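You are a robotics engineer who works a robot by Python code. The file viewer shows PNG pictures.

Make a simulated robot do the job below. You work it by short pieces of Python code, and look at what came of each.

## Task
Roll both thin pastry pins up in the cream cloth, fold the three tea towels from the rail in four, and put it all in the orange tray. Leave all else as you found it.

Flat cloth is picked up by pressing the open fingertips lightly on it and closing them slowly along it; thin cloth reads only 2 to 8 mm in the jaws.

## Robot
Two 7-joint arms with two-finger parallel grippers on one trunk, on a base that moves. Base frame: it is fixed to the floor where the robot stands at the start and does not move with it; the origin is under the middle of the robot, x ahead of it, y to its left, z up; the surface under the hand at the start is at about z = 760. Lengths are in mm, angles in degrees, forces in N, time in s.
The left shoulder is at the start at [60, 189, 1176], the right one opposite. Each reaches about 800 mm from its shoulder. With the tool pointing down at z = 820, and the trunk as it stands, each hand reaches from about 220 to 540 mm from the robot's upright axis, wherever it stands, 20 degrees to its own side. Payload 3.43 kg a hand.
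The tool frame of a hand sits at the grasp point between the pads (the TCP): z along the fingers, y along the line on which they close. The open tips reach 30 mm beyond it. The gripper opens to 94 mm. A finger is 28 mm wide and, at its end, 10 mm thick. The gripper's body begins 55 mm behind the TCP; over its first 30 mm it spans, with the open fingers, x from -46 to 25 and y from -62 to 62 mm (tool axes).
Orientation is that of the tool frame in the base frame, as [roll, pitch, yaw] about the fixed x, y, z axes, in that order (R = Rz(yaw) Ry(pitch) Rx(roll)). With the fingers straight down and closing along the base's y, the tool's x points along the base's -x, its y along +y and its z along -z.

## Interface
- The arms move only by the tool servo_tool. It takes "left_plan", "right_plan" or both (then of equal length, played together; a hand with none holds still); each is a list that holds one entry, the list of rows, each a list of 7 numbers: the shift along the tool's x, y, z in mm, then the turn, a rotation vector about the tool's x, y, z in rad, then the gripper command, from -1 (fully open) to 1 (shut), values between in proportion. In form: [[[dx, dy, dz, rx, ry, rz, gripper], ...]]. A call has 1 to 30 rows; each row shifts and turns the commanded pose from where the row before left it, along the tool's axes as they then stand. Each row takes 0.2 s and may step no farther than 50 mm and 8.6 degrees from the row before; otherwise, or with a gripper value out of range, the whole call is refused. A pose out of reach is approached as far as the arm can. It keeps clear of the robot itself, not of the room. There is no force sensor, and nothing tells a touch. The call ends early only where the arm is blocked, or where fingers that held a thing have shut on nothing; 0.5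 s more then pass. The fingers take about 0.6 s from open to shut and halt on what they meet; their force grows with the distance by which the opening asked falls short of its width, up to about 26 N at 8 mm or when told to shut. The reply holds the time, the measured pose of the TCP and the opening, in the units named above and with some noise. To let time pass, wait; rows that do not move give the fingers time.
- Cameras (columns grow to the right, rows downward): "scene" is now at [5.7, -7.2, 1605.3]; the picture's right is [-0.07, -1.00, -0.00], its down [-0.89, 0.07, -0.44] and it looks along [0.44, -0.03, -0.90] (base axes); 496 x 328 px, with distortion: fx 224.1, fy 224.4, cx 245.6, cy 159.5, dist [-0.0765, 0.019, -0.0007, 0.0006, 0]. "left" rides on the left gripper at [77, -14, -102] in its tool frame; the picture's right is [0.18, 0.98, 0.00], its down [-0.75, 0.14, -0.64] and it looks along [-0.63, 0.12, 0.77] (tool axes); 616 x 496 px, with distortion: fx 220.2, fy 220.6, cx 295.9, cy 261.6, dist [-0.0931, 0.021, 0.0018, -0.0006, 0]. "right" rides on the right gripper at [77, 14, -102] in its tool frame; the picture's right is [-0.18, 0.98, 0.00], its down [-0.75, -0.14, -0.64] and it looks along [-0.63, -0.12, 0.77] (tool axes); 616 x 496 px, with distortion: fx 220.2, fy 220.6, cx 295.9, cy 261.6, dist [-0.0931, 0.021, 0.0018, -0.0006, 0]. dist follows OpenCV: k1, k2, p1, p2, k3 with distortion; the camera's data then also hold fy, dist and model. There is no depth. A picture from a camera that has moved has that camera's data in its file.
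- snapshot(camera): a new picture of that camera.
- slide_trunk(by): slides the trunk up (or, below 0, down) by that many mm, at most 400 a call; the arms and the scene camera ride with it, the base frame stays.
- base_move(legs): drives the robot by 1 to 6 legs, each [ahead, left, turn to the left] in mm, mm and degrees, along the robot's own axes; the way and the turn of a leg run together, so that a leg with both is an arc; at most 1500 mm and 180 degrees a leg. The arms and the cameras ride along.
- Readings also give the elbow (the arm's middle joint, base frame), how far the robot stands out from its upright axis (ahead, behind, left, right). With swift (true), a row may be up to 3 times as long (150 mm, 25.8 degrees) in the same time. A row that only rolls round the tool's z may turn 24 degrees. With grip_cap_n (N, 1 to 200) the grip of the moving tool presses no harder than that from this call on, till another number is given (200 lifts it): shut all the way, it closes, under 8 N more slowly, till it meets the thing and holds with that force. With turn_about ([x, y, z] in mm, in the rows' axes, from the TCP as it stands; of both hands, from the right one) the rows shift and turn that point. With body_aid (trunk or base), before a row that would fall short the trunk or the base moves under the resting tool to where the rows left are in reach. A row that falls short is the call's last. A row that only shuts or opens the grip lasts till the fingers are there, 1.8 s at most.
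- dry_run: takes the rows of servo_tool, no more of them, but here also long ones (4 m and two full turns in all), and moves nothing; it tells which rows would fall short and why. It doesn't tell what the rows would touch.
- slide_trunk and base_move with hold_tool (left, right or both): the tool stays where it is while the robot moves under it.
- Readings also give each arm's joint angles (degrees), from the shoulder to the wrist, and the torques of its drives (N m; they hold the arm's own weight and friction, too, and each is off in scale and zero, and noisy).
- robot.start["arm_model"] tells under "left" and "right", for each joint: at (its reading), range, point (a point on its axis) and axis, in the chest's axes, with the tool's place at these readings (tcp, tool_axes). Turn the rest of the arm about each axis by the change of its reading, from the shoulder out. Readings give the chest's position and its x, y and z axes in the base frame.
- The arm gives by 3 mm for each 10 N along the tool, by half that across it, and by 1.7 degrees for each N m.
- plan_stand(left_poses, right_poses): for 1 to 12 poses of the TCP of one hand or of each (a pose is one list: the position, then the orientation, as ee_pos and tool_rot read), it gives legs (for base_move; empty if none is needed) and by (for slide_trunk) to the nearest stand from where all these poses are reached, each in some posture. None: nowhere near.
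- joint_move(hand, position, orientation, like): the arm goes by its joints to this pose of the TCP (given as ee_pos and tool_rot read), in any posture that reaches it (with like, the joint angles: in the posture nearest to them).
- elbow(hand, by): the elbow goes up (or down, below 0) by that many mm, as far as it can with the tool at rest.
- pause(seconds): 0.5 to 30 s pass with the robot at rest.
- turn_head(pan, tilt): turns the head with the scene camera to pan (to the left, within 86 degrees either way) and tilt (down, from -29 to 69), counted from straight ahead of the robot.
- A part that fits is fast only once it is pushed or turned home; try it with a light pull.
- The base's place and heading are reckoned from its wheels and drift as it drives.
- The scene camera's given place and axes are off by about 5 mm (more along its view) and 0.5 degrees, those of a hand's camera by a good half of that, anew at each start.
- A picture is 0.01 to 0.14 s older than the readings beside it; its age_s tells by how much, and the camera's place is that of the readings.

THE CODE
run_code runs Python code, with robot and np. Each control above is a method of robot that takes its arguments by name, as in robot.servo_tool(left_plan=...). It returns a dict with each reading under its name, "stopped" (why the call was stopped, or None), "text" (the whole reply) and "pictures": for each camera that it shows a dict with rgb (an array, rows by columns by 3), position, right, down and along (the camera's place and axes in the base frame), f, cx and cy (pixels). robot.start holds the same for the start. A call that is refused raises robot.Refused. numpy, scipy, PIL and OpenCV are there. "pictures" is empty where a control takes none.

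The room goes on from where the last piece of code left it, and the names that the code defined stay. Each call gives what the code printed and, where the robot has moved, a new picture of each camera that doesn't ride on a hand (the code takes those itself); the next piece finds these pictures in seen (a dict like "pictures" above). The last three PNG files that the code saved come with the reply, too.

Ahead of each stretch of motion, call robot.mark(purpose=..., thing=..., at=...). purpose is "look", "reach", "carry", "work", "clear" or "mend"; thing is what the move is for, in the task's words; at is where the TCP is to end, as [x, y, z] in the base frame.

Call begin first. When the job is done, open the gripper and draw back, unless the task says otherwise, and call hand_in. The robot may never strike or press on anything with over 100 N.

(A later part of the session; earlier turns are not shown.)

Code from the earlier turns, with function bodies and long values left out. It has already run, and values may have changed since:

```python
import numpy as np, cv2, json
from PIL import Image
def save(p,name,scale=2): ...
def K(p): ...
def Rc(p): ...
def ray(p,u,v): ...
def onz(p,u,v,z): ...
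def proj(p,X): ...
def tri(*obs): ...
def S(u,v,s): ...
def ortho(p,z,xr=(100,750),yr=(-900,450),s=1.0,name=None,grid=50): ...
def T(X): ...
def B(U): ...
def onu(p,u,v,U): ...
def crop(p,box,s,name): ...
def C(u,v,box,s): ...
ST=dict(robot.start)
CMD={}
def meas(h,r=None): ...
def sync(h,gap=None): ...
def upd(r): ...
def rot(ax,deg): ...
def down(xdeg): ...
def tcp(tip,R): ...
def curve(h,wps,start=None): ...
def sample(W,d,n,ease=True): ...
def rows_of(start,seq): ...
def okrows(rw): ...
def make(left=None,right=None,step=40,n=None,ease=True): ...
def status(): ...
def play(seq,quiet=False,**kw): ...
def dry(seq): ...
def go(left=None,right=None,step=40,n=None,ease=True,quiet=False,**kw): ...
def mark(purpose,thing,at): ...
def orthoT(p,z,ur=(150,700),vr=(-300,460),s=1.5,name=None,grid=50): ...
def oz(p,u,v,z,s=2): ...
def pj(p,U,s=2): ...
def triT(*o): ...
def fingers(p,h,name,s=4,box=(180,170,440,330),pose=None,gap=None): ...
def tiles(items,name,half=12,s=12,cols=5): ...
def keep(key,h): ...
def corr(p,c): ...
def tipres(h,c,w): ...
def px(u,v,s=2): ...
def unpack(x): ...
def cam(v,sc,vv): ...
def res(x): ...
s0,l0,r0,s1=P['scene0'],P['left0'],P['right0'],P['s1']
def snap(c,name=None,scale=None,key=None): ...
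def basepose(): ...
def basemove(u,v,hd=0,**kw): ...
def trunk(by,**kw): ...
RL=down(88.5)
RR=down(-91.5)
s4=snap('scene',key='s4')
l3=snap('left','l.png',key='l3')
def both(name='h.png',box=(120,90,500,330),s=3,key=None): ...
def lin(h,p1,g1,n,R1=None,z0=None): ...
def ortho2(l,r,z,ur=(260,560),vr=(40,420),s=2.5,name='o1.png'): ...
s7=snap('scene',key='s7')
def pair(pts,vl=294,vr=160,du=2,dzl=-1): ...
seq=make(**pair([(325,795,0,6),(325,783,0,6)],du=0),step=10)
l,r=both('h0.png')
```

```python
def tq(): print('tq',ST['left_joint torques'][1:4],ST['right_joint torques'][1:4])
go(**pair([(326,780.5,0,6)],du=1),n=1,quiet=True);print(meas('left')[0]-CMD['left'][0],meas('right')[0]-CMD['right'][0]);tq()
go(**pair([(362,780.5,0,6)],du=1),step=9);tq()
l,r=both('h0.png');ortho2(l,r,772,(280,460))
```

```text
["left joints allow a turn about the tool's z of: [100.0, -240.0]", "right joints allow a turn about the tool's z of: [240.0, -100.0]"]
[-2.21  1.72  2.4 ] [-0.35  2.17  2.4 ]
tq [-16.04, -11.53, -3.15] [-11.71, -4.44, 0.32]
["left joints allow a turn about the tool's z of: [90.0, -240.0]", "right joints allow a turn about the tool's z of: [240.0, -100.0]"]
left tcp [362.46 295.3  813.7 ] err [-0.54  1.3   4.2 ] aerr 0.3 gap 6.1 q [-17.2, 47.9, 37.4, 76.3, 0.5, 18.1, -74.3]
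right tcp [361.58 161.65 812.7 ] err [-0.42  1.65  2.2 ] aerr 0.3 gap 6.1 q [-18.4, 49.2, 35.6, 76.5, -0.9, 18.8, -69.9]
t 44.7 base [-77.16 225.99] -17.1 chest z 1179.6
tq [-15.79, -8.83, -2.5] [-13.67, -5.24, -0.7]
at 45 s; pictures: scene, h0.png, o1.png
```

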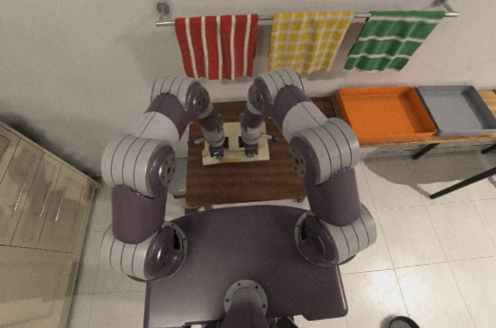

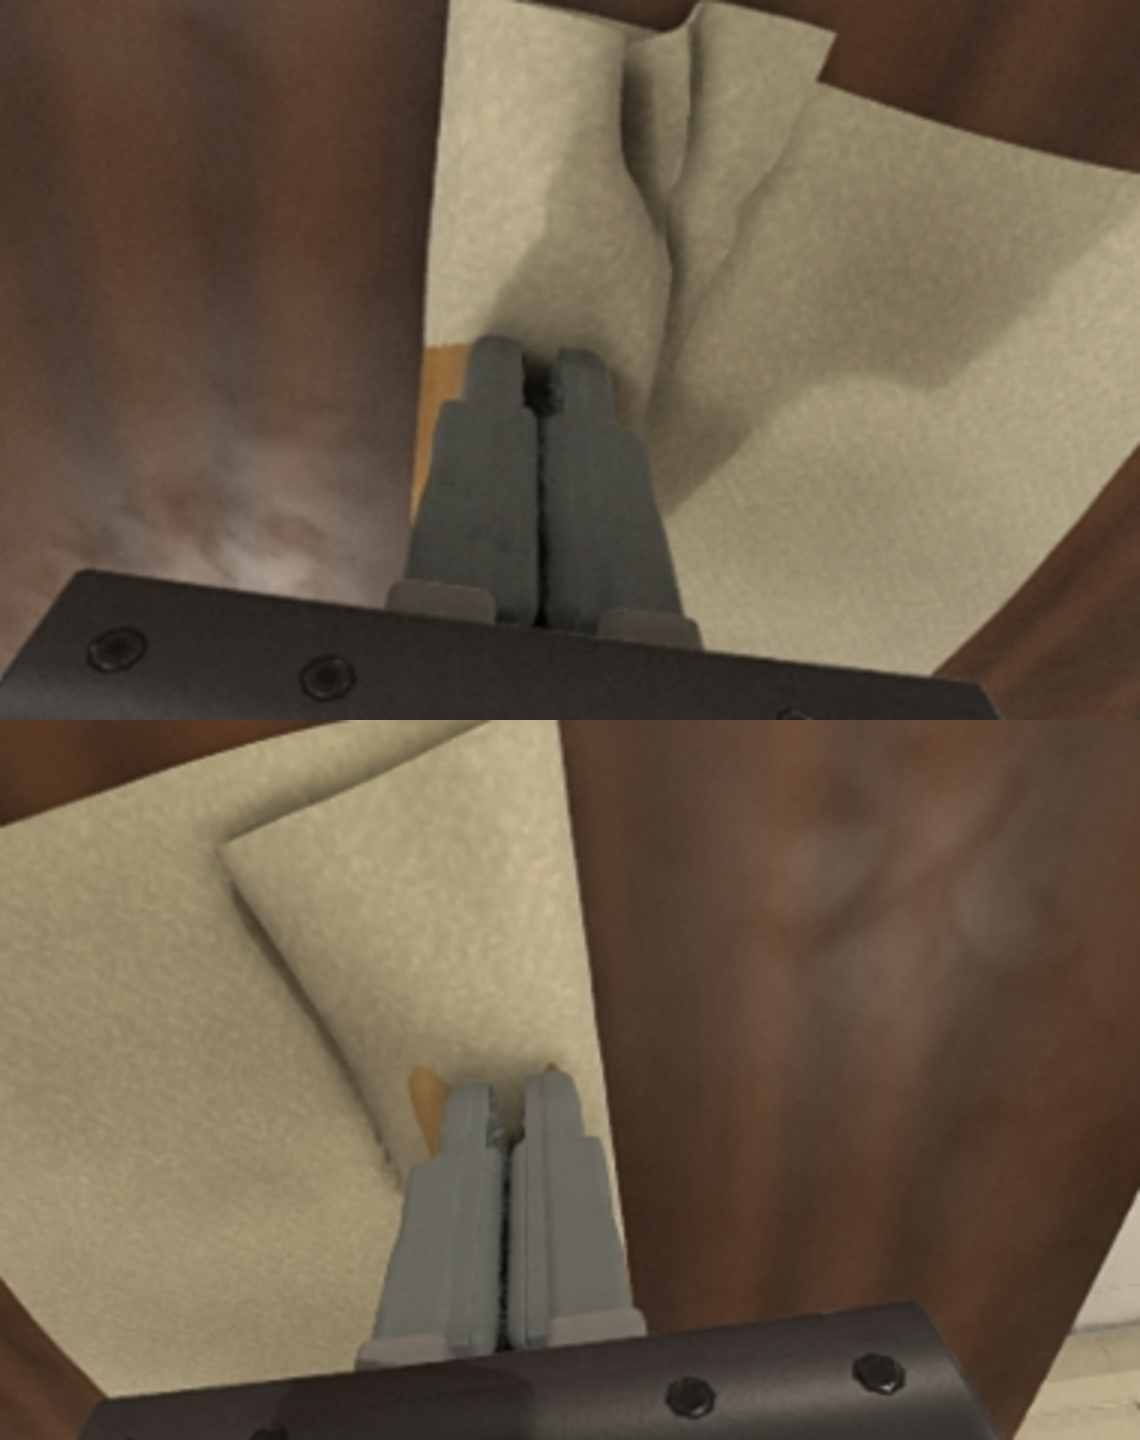

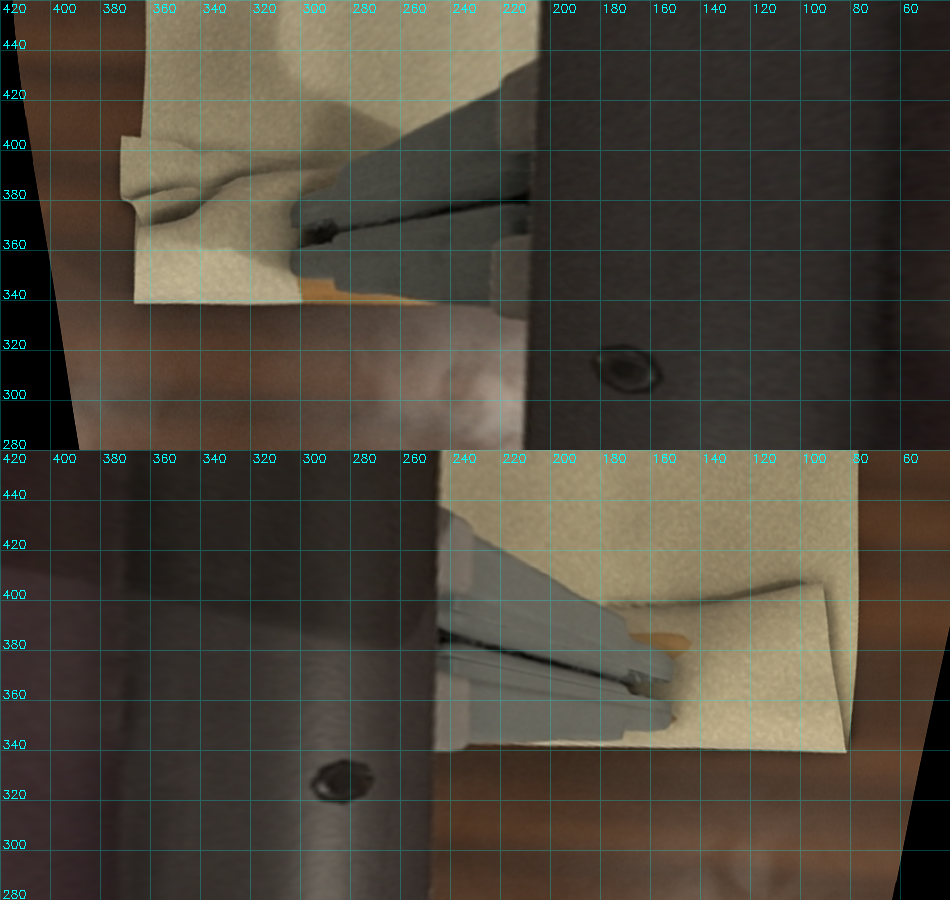

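```python
go(**pair([(385,781.5,0,6),(412,783,0,6)],du=1,dzl=0),step=10);tq()
l,r=both('h0.png')
go(**pair([(410,797,0,6),(385,803,0,6),(370,801,0,6)],du=1,dzl=-1),step=22,quiet=True)
l,r=both('h1.png');ortho2(l,r,772,(320,500))
```

```text
["left joints allow a turn about the tool's z of: [90.0, -240.0]", "right joints allow a turn about the tool's z of: [240.0, -100.0]"]
left tcp [410.84 295.35 814.8 ] err [-2.16  1.35  1.8 ] aerr 0.2 gap 6.1 q [-15.4, 55.0, 31.2, 67.0, 0.2, 26.8, -75.9]
right tcp [410.94 161.57 813.2 ] err [-1.06  1.57  0.2 ] aerr 0.4 gap 6.1 q [-16.5, 56.4, 29.5, 67.0, -0.9, 27.1, -71.6]
t 46.6 base [-77.07 226.02] -17.1 chest z 1179.7
tq [-21.11, -12.9, -4.2] [-17.39, -7.44, -1.77]
["left joints allow a turn about the tool's z of: [90.0, -240.0]", "right joints allow a turn about the tool's z of: [240.0, -100.0]"]
at 48 s; pictures: scene, h0.png, h1.png, o1.png
```

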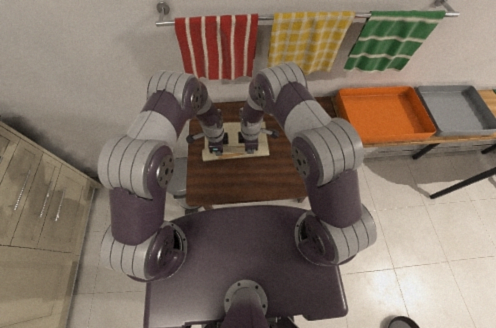

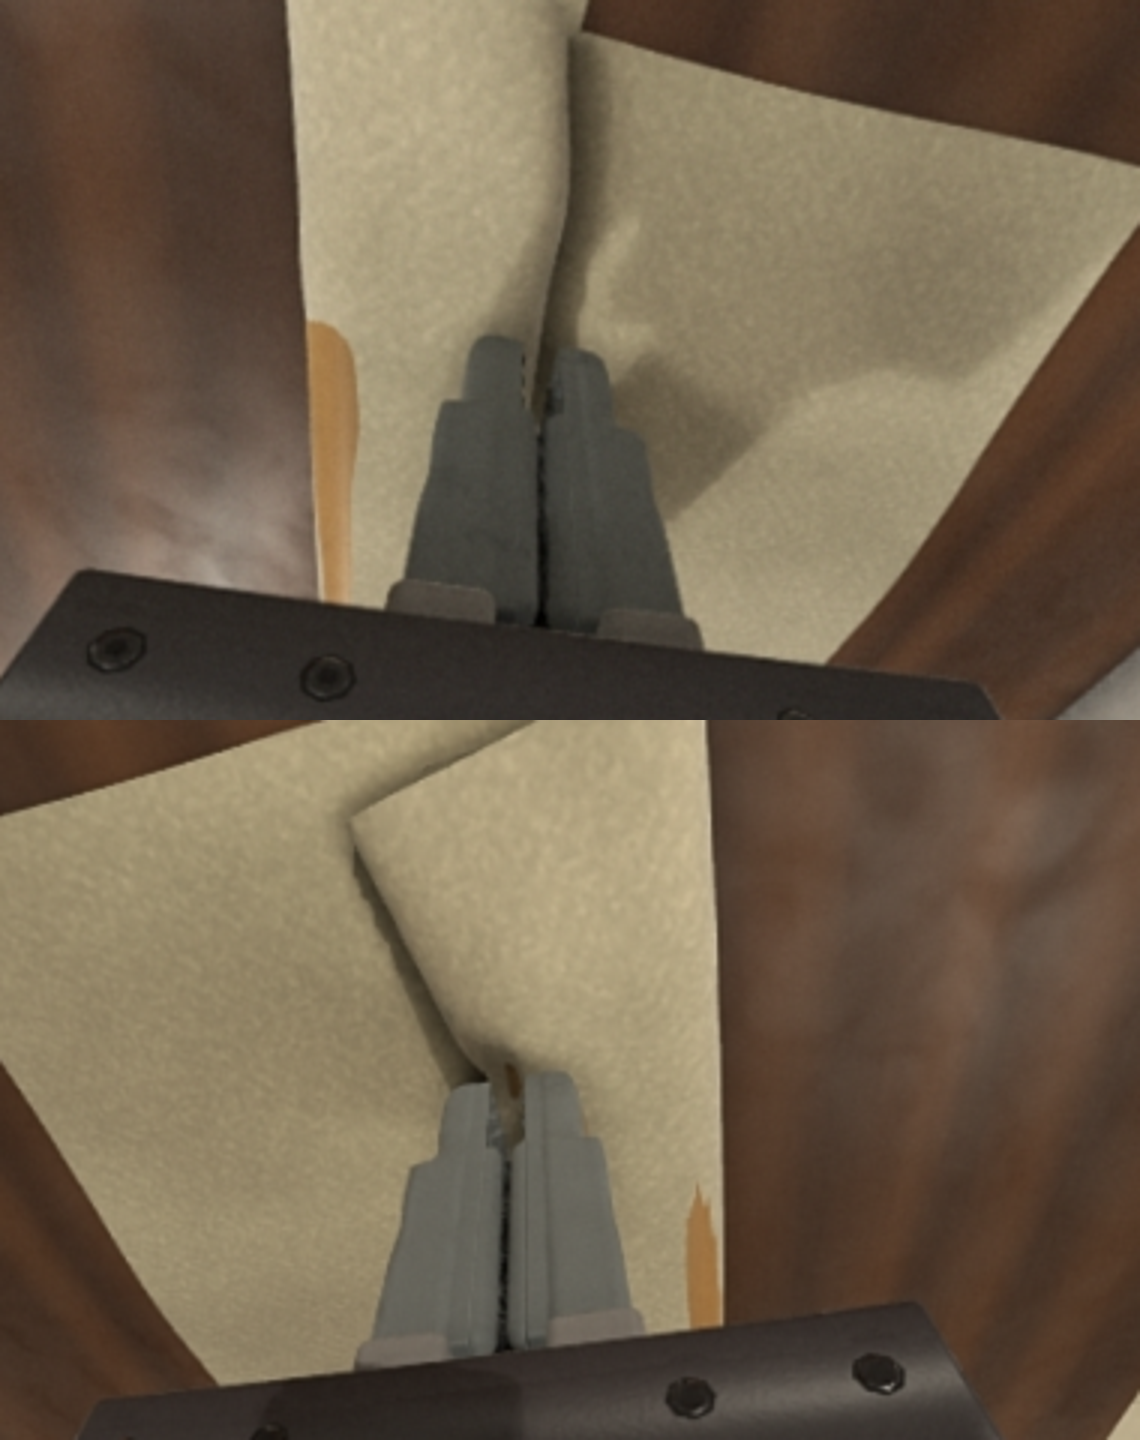

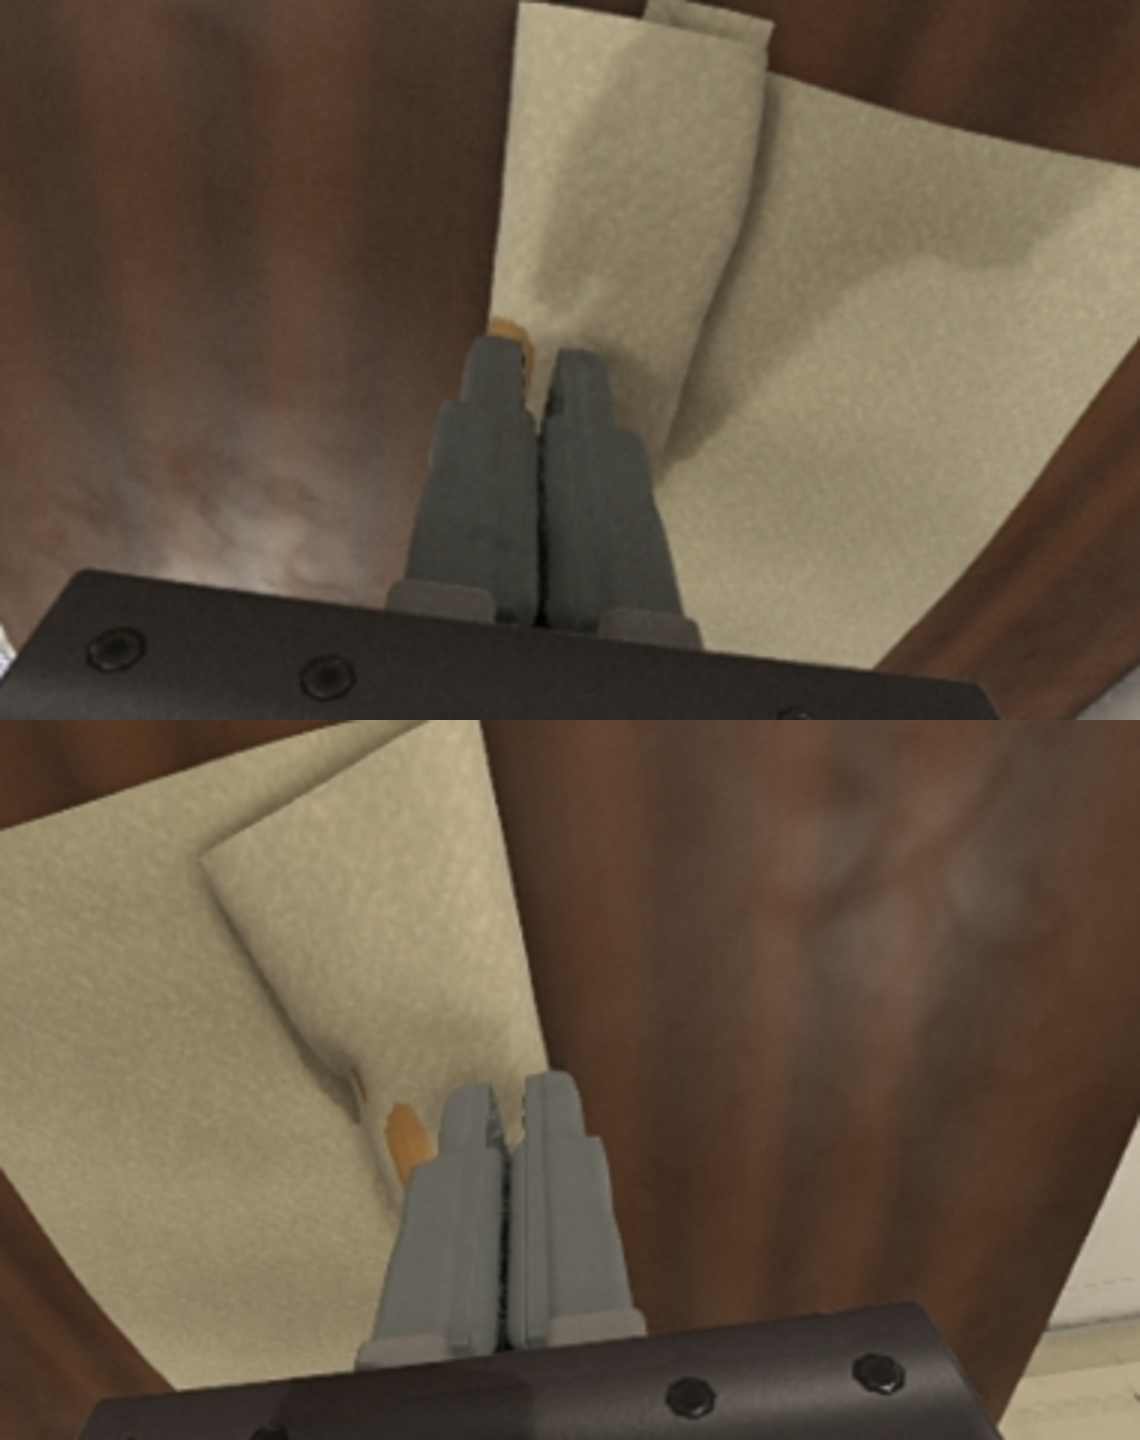

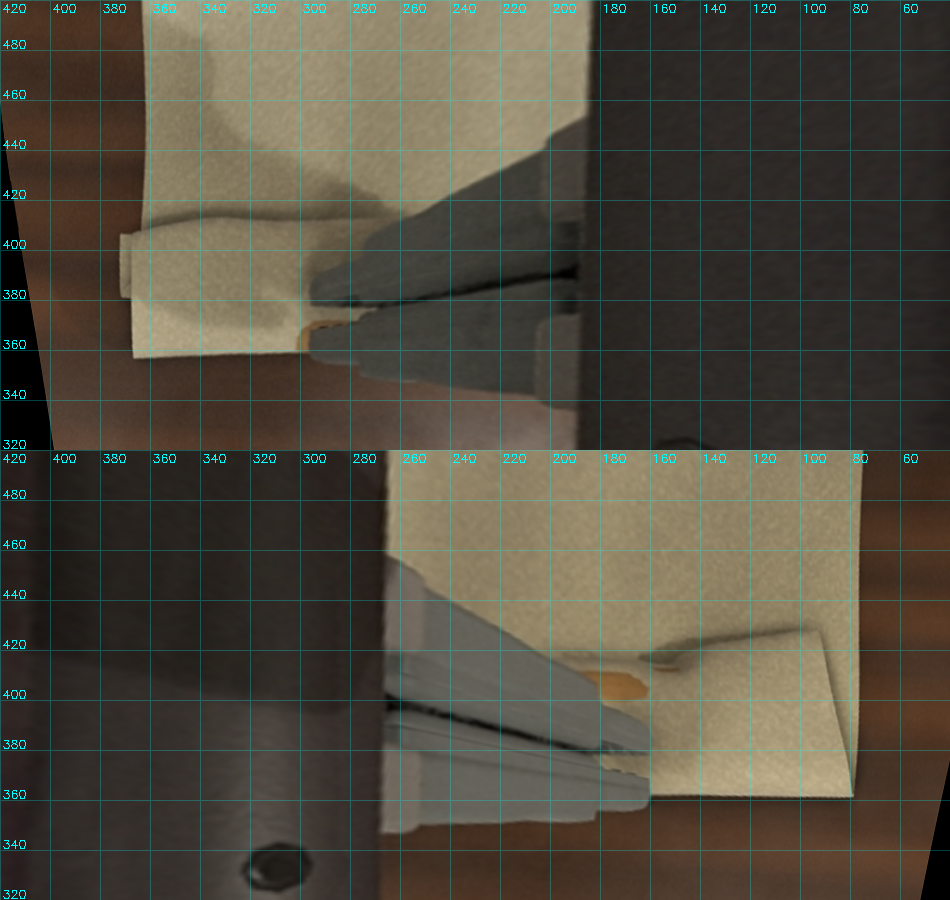

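```python
def ztouch(du,a,top,g=6,sp=26.5,r=13.3):
    # tip-centre height at which the pads touch the bundle; du = tip centre - rear pin centre; a = lean (deg, <0 fingers point ahead)
    s=np.r_[np.linspace(-g/2-8,-g/2,9),np.linspace(g/2,g/2+8,9)];x=du+s*np.cos(np.radians(a));dz=-s*np.sin(np.radians(a))
    best=-1e9
    for c in(0,sp):
        m=np.abs(x-c)<r
        if m.any(): best=max(best,(top-r+np.sqrt(r*r-(x[m]-c)**2)-dz[m]).max())
    return best
def stroke(P1,top,a=0,press=2.0,d0=-9,d1=35,sk=0,look=True):
    n=9;ds=np.linspace(d0,d1,n+1);pts=[(P1+d0+2*(d-d0)+1.5,ztouch(d,a,top)-press,a,6) for d in ds]
    mark('work','cream cloth',tcp([pts[-1][0],160,pts[-1][1]],RR))
    kw=dict(du=1+sk,dzl=-.5)
    pre=make(**pair([(pts[0][0],pts[0][1]+7,a,6),pts[0]],**kw),step=9)
    W=pair(pts[1:],**kw)
    seq={h:pre[h]+[list(w) for w in W[h]] for h in pre}
    if 'every row' not in dry(seq): return
    play(seq);tq()
    return pts[-1]
e=stroke(374,783.2)
go(**pair([(e[0]-2,797,0,6),(e[0]-25,803,-2,6),(e[0]-45,801,-4,6)],du=1,dzl=-1),step=22,quiet=True)
l,r=both('h1.png');ortho2(l,r,772,(380,560))
```

```text
13 rows: every row is in reach
["left joints allow a turn about the tool's z of: [90.0, -250.0]", "right joints allow a turn about the tool's z of: [240.0, -90.0]"]
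left tcp [454.47 296.28 813.  ] err [-1.03  2.28  2.31] aerr 0.2 gap 6.1 q [-13.9, 63.7, 24.5, 56.7, 0.2, 35.1, -77.4]
right tcp [453.67 162.02 811.8 ] err [-0.83  2.02  0.61] aerr 0.5 gap 6.1 q [-15.2, 64.9, 23.0, 56.7, -0.9, 35.5, -73.0]
t 51.0 base [-77.07 226.02] -17.1 chest z 1179.7
tq [-20.63, -12.34, -4.5] [-17.66, -8.65, -3.15]
["left joints allow a turn about the tool's z of: [100.0, -240.0]", "right joints allow a turn about the tool's z of: [240.0, -100.0]"]
at 53 s; pictures: scene, h1.png, o1.png
```

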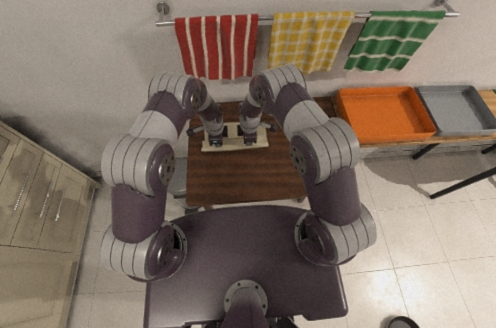

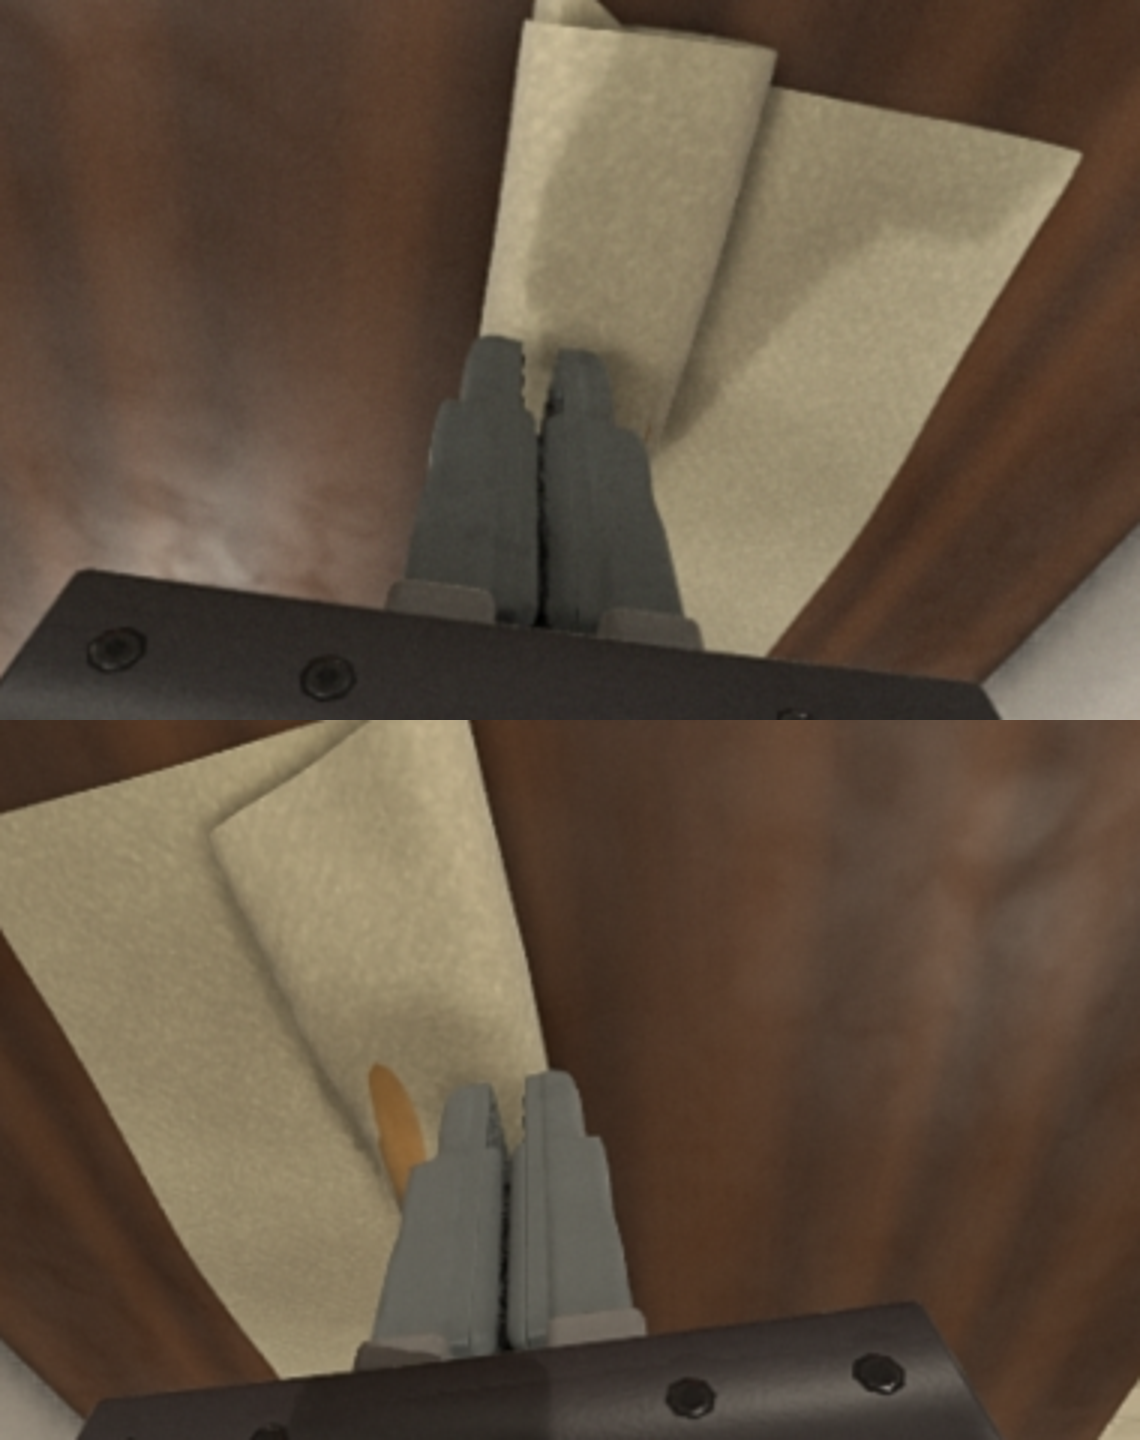

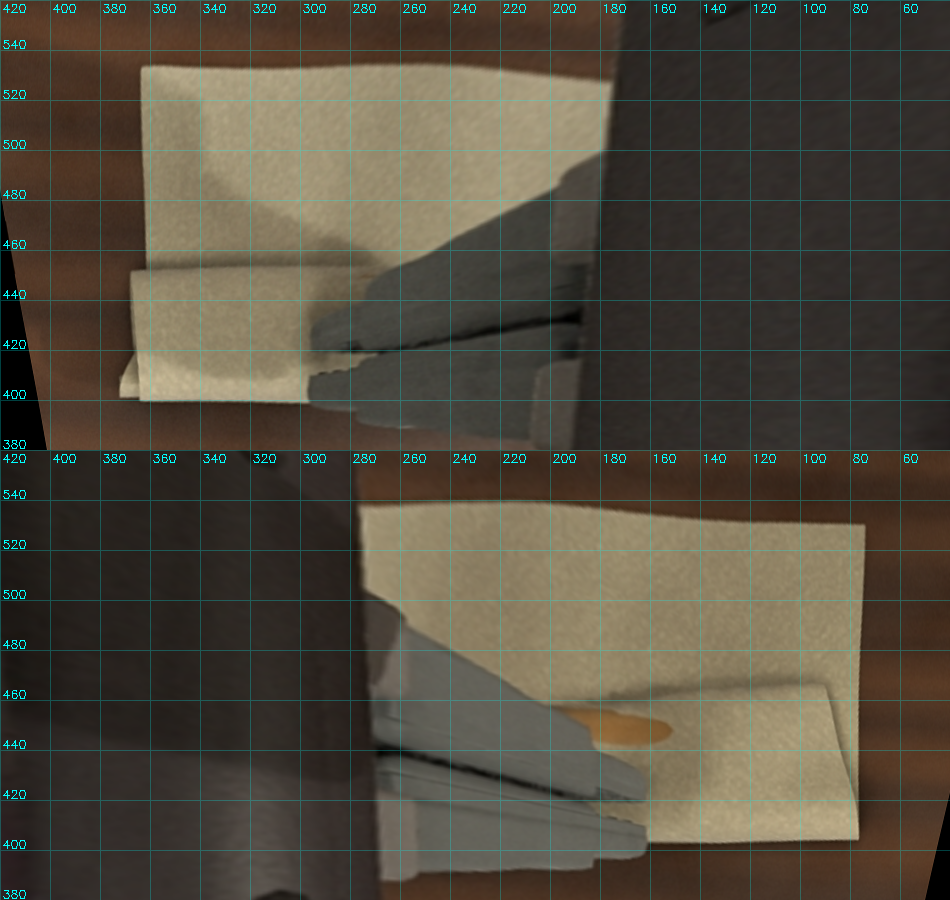

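```python
e=stroke(415,783.8,a=-4)
go(**pair([(e[0]-2,798,-4,6),(e[0]-25,804,-7,6),(e[0]-45,802,-9,6)],du=1,dzl=-1),step=22,quiet=True)
l,r=both('h1.png');ortho2(l,r,772,(400,580))
```

```text
13 rows: every row is in reach
["left joints allow a turn about the tool's z of: [90.0, -250.0]", "right joints allow a turn about the tool's z of: [240.0, -100.0]"]
left tcp [493.18 297.63 814.4 ] err [-1.23  3.57  2.55] aerr 0.2 gap 6.2 q [-13.1, 68.9, 20.5, 50.1, -1.6, 36.5, -76.7]
right tcp [492.36 162.74 812.8 ] err [-1.05  2.68  0.45] aerr 0.2 gap 6.1 q [-14.5, 70.5, 18.8, 49.6, -2.1, 37.3, -72.8]
t 55.8 base [-77.07 226.02] -17.1 chest z 1179.7
tq [-21.98, -12.91, -4.58] [-18.35, -8.63, -3.72]
["left joints allow a turn about the tool's z of: [100.0, -240.0]", "right joints allow a turn about the tool's z of: [230.0, -110.0]"]
at 57 s; pictures: scene, h1.png, o1.png
```

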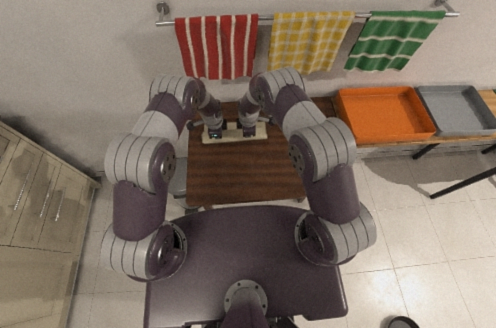

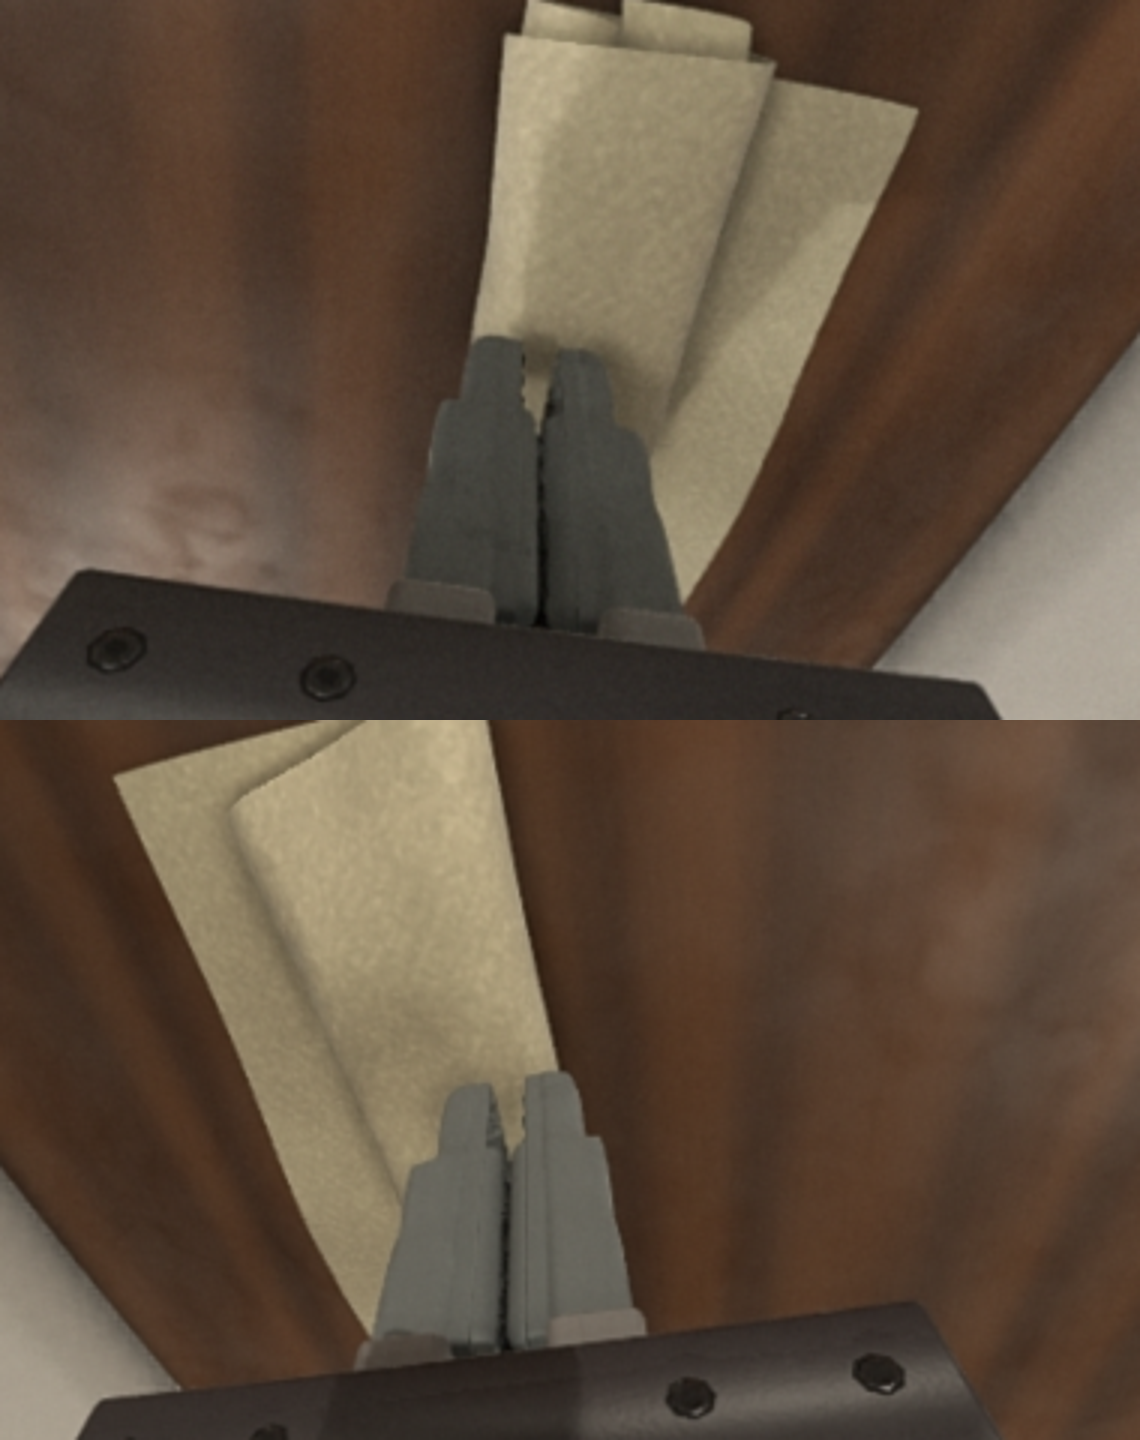

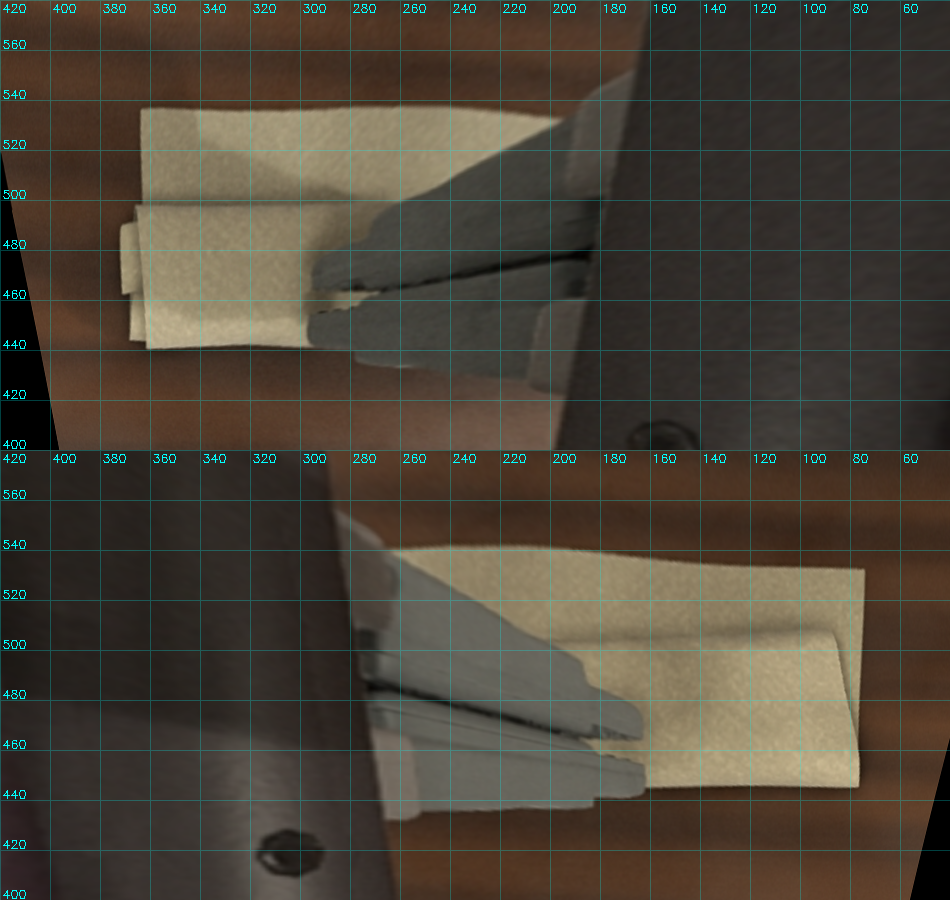

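```python
e=stroke(458,784.3,a=-9,d1=37)
mark('clear','cream cloth',[470,294,850])
go(**pair([(e[0]-3,800,-9,10),(e[0]-22,822,-8,40)],du=1,dzl=-1),step=22,quiet=True)
l,r=both('h1.png');ortho2(l,r,772,(440,620))
tiles([(s4,*[int(x) for x in q],n) for q,n in [((338,88),'rimFL'),((412,86),'rimFR'),((436,133),'rimNR'),((397,93),'floorFR'),((412,134),'floorNR')]]+[(s1,*q,n) for q,n in [((340,122),'rimFL'),((428,138),'rimFR'),((438,196),'rimNR'),((411,142),'floorFR'),((334,183),'NL')]]+[(r0,*q,n) for q,n in [((70,175),'rimNR'),((137,310),'rimFR'),((385,203),'rimNL'),((105,157),'botNR'),((372,182),'botNL')]],'c1.png')
```

```text
13 rows: every row is in reach
["left joints allow a turn about the tool's z of: [90.0, -240.0]", "right joints allow a turn about the tool's z of: [240.0, -100.0]"]
left tcp [537.38 297.68 815.  ] err [-1.43  3.56  1.85] aerr 0.4 gap 6.1 q [-12.2, 76.2, 14.8, 41.5, -2.4, 38.7, -76.9]
right tcp [537.64 163.01 814.2 ] err [-0.17  2.89  0.55] aerr 0.5 gap 6.1 q [-14.0, 79.8, 8.1, 44.7, -4.5, 38.8, -71.6]
t 60.3 base [-77.07 226.02] -17.1 chest z 1176.0
tq [-24.25, -14.43, -5.6] [-19.23, -8.55, -3.17]
["left joints allow a turn about the tool's z of: [90.0, -240.0]", "right joints allow a turn about the tool's z of: [240.0, -100.0]"]
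at 61 s; pictures: scene, h1.png, o1.png, c1.png
```

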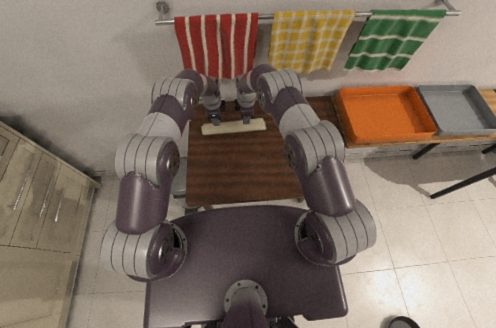

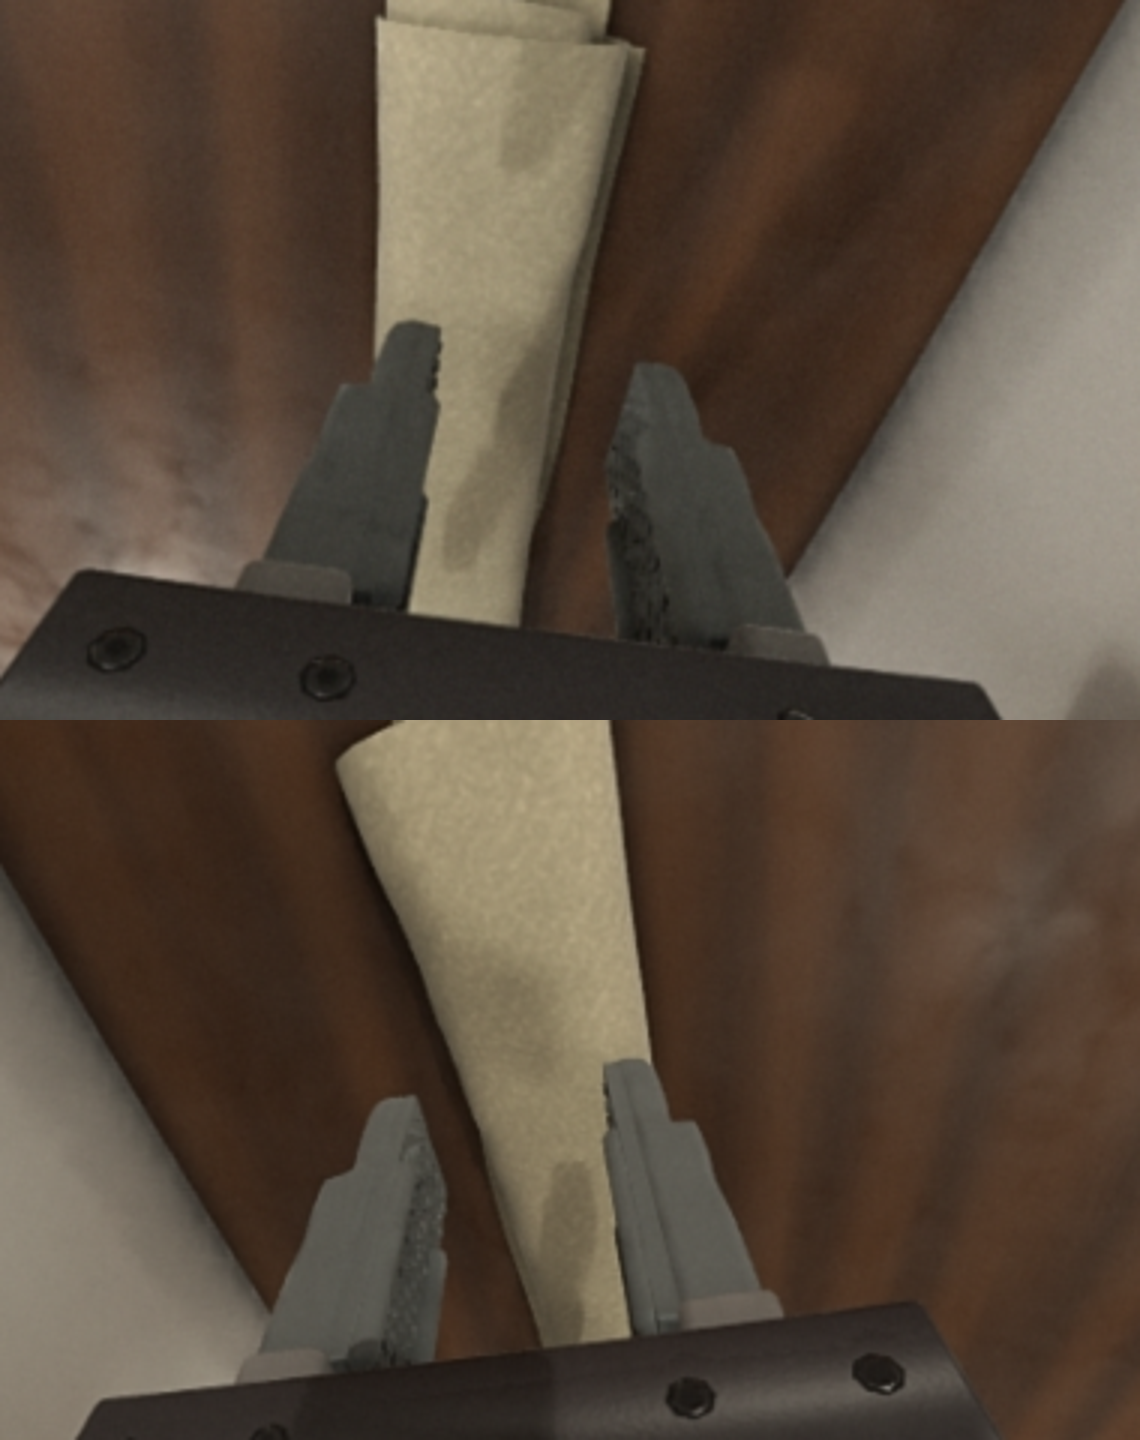

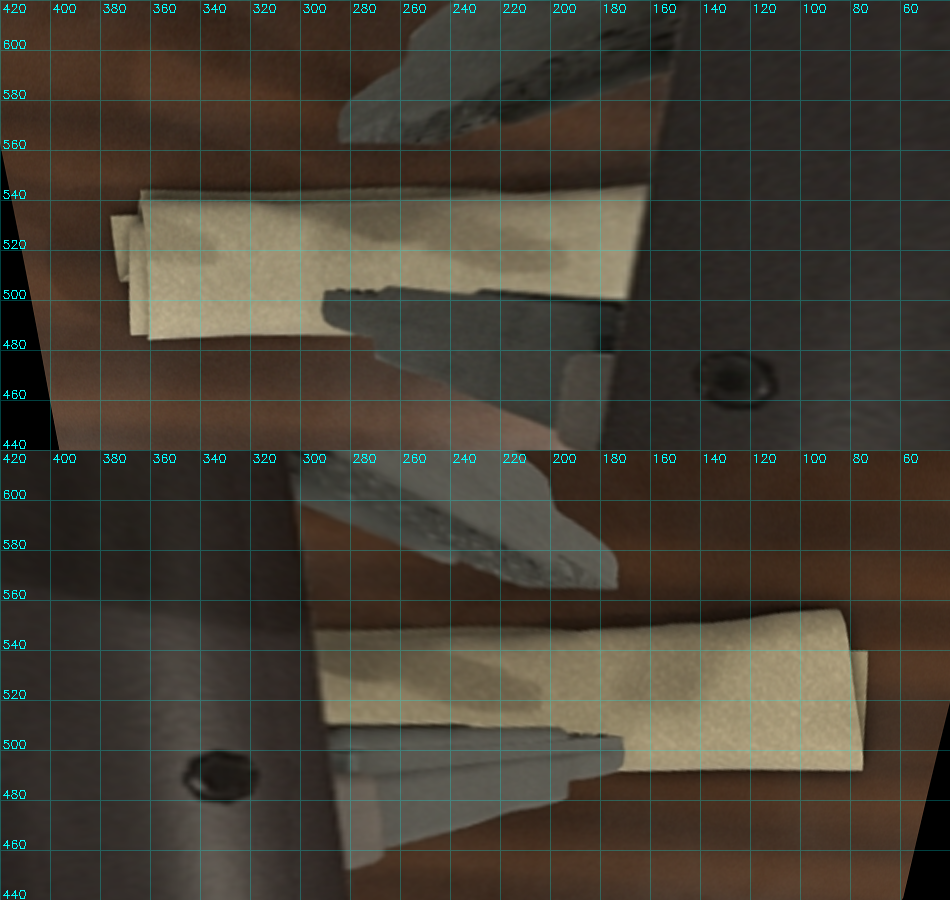

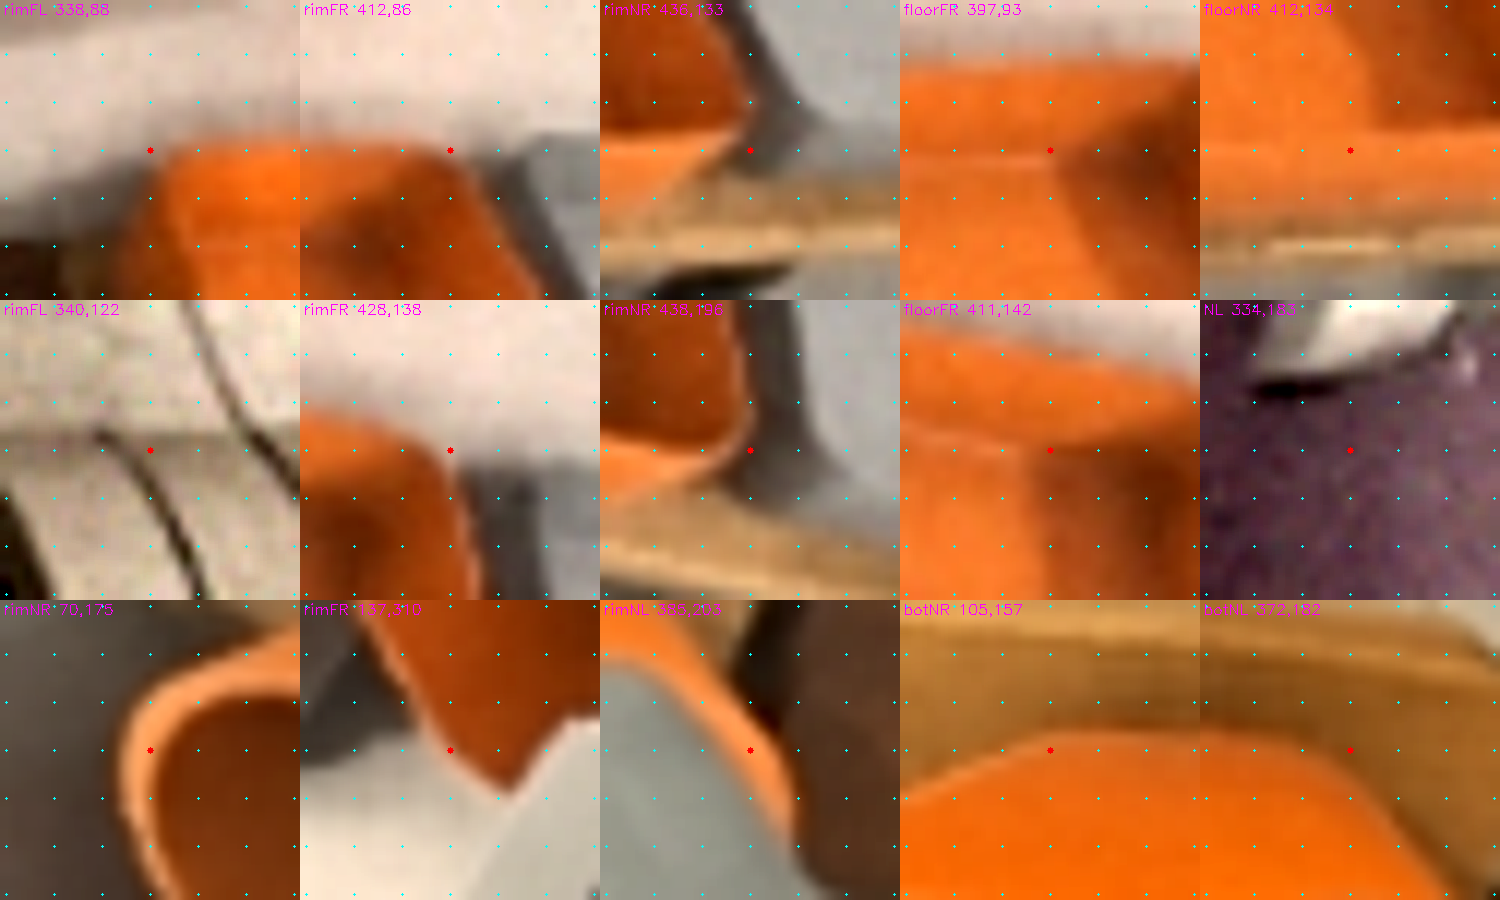

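```python
print('rimNR',triT((s4,435.5,130.5,1),(s1,437,195.5,1),(r0,70,172,1)))
print('rimFR',triT((s4,411,86,1),(s1,426,138,1),(r0,139,312,1)))
print('botNR',triT((s4,425,139,1),(s1,424,201,1),(r0,104,156,1)))
a=orthoT(s4,812,(330,720),(-780,-230),2,grid=50);b=orthoT(r0,812,(330,720),(-780,-230),2,grid=50);Image.fromarray(np.vstack([a,b])).save('o1.png')
a=orthoT(s4,758,(330,720),(-780,-230),2,grid=50);b=orthoT(r0,758,(330,720),(-780,-230),2,grid=50);Image.fromarray(np.vstack([a,b])).save('o2.png')
a=orthoT(s4,0,(-1000,700),(-1600,700),.4,grid=200);b=orthoT(l3,0,(-1000,700),(-1600,700),.4,grid=200);Image.fromarray(np.vstack([a,b])).save('o3.png')
```

```text
rimNR (array([ 394.06, -690.93,  798.6 ]), [1.7, 2.7, 1.0])
rimFR (array([ 660.65, -686.75,  805.3 ]), [1.8, 4.2, 4.9])
botNR (array([ 392.65, -692.5 ,  727.5 ]), [2.5, 3.6, 4.0])
at 61 s; pictures: o1.png, o2.png, o3.png
```

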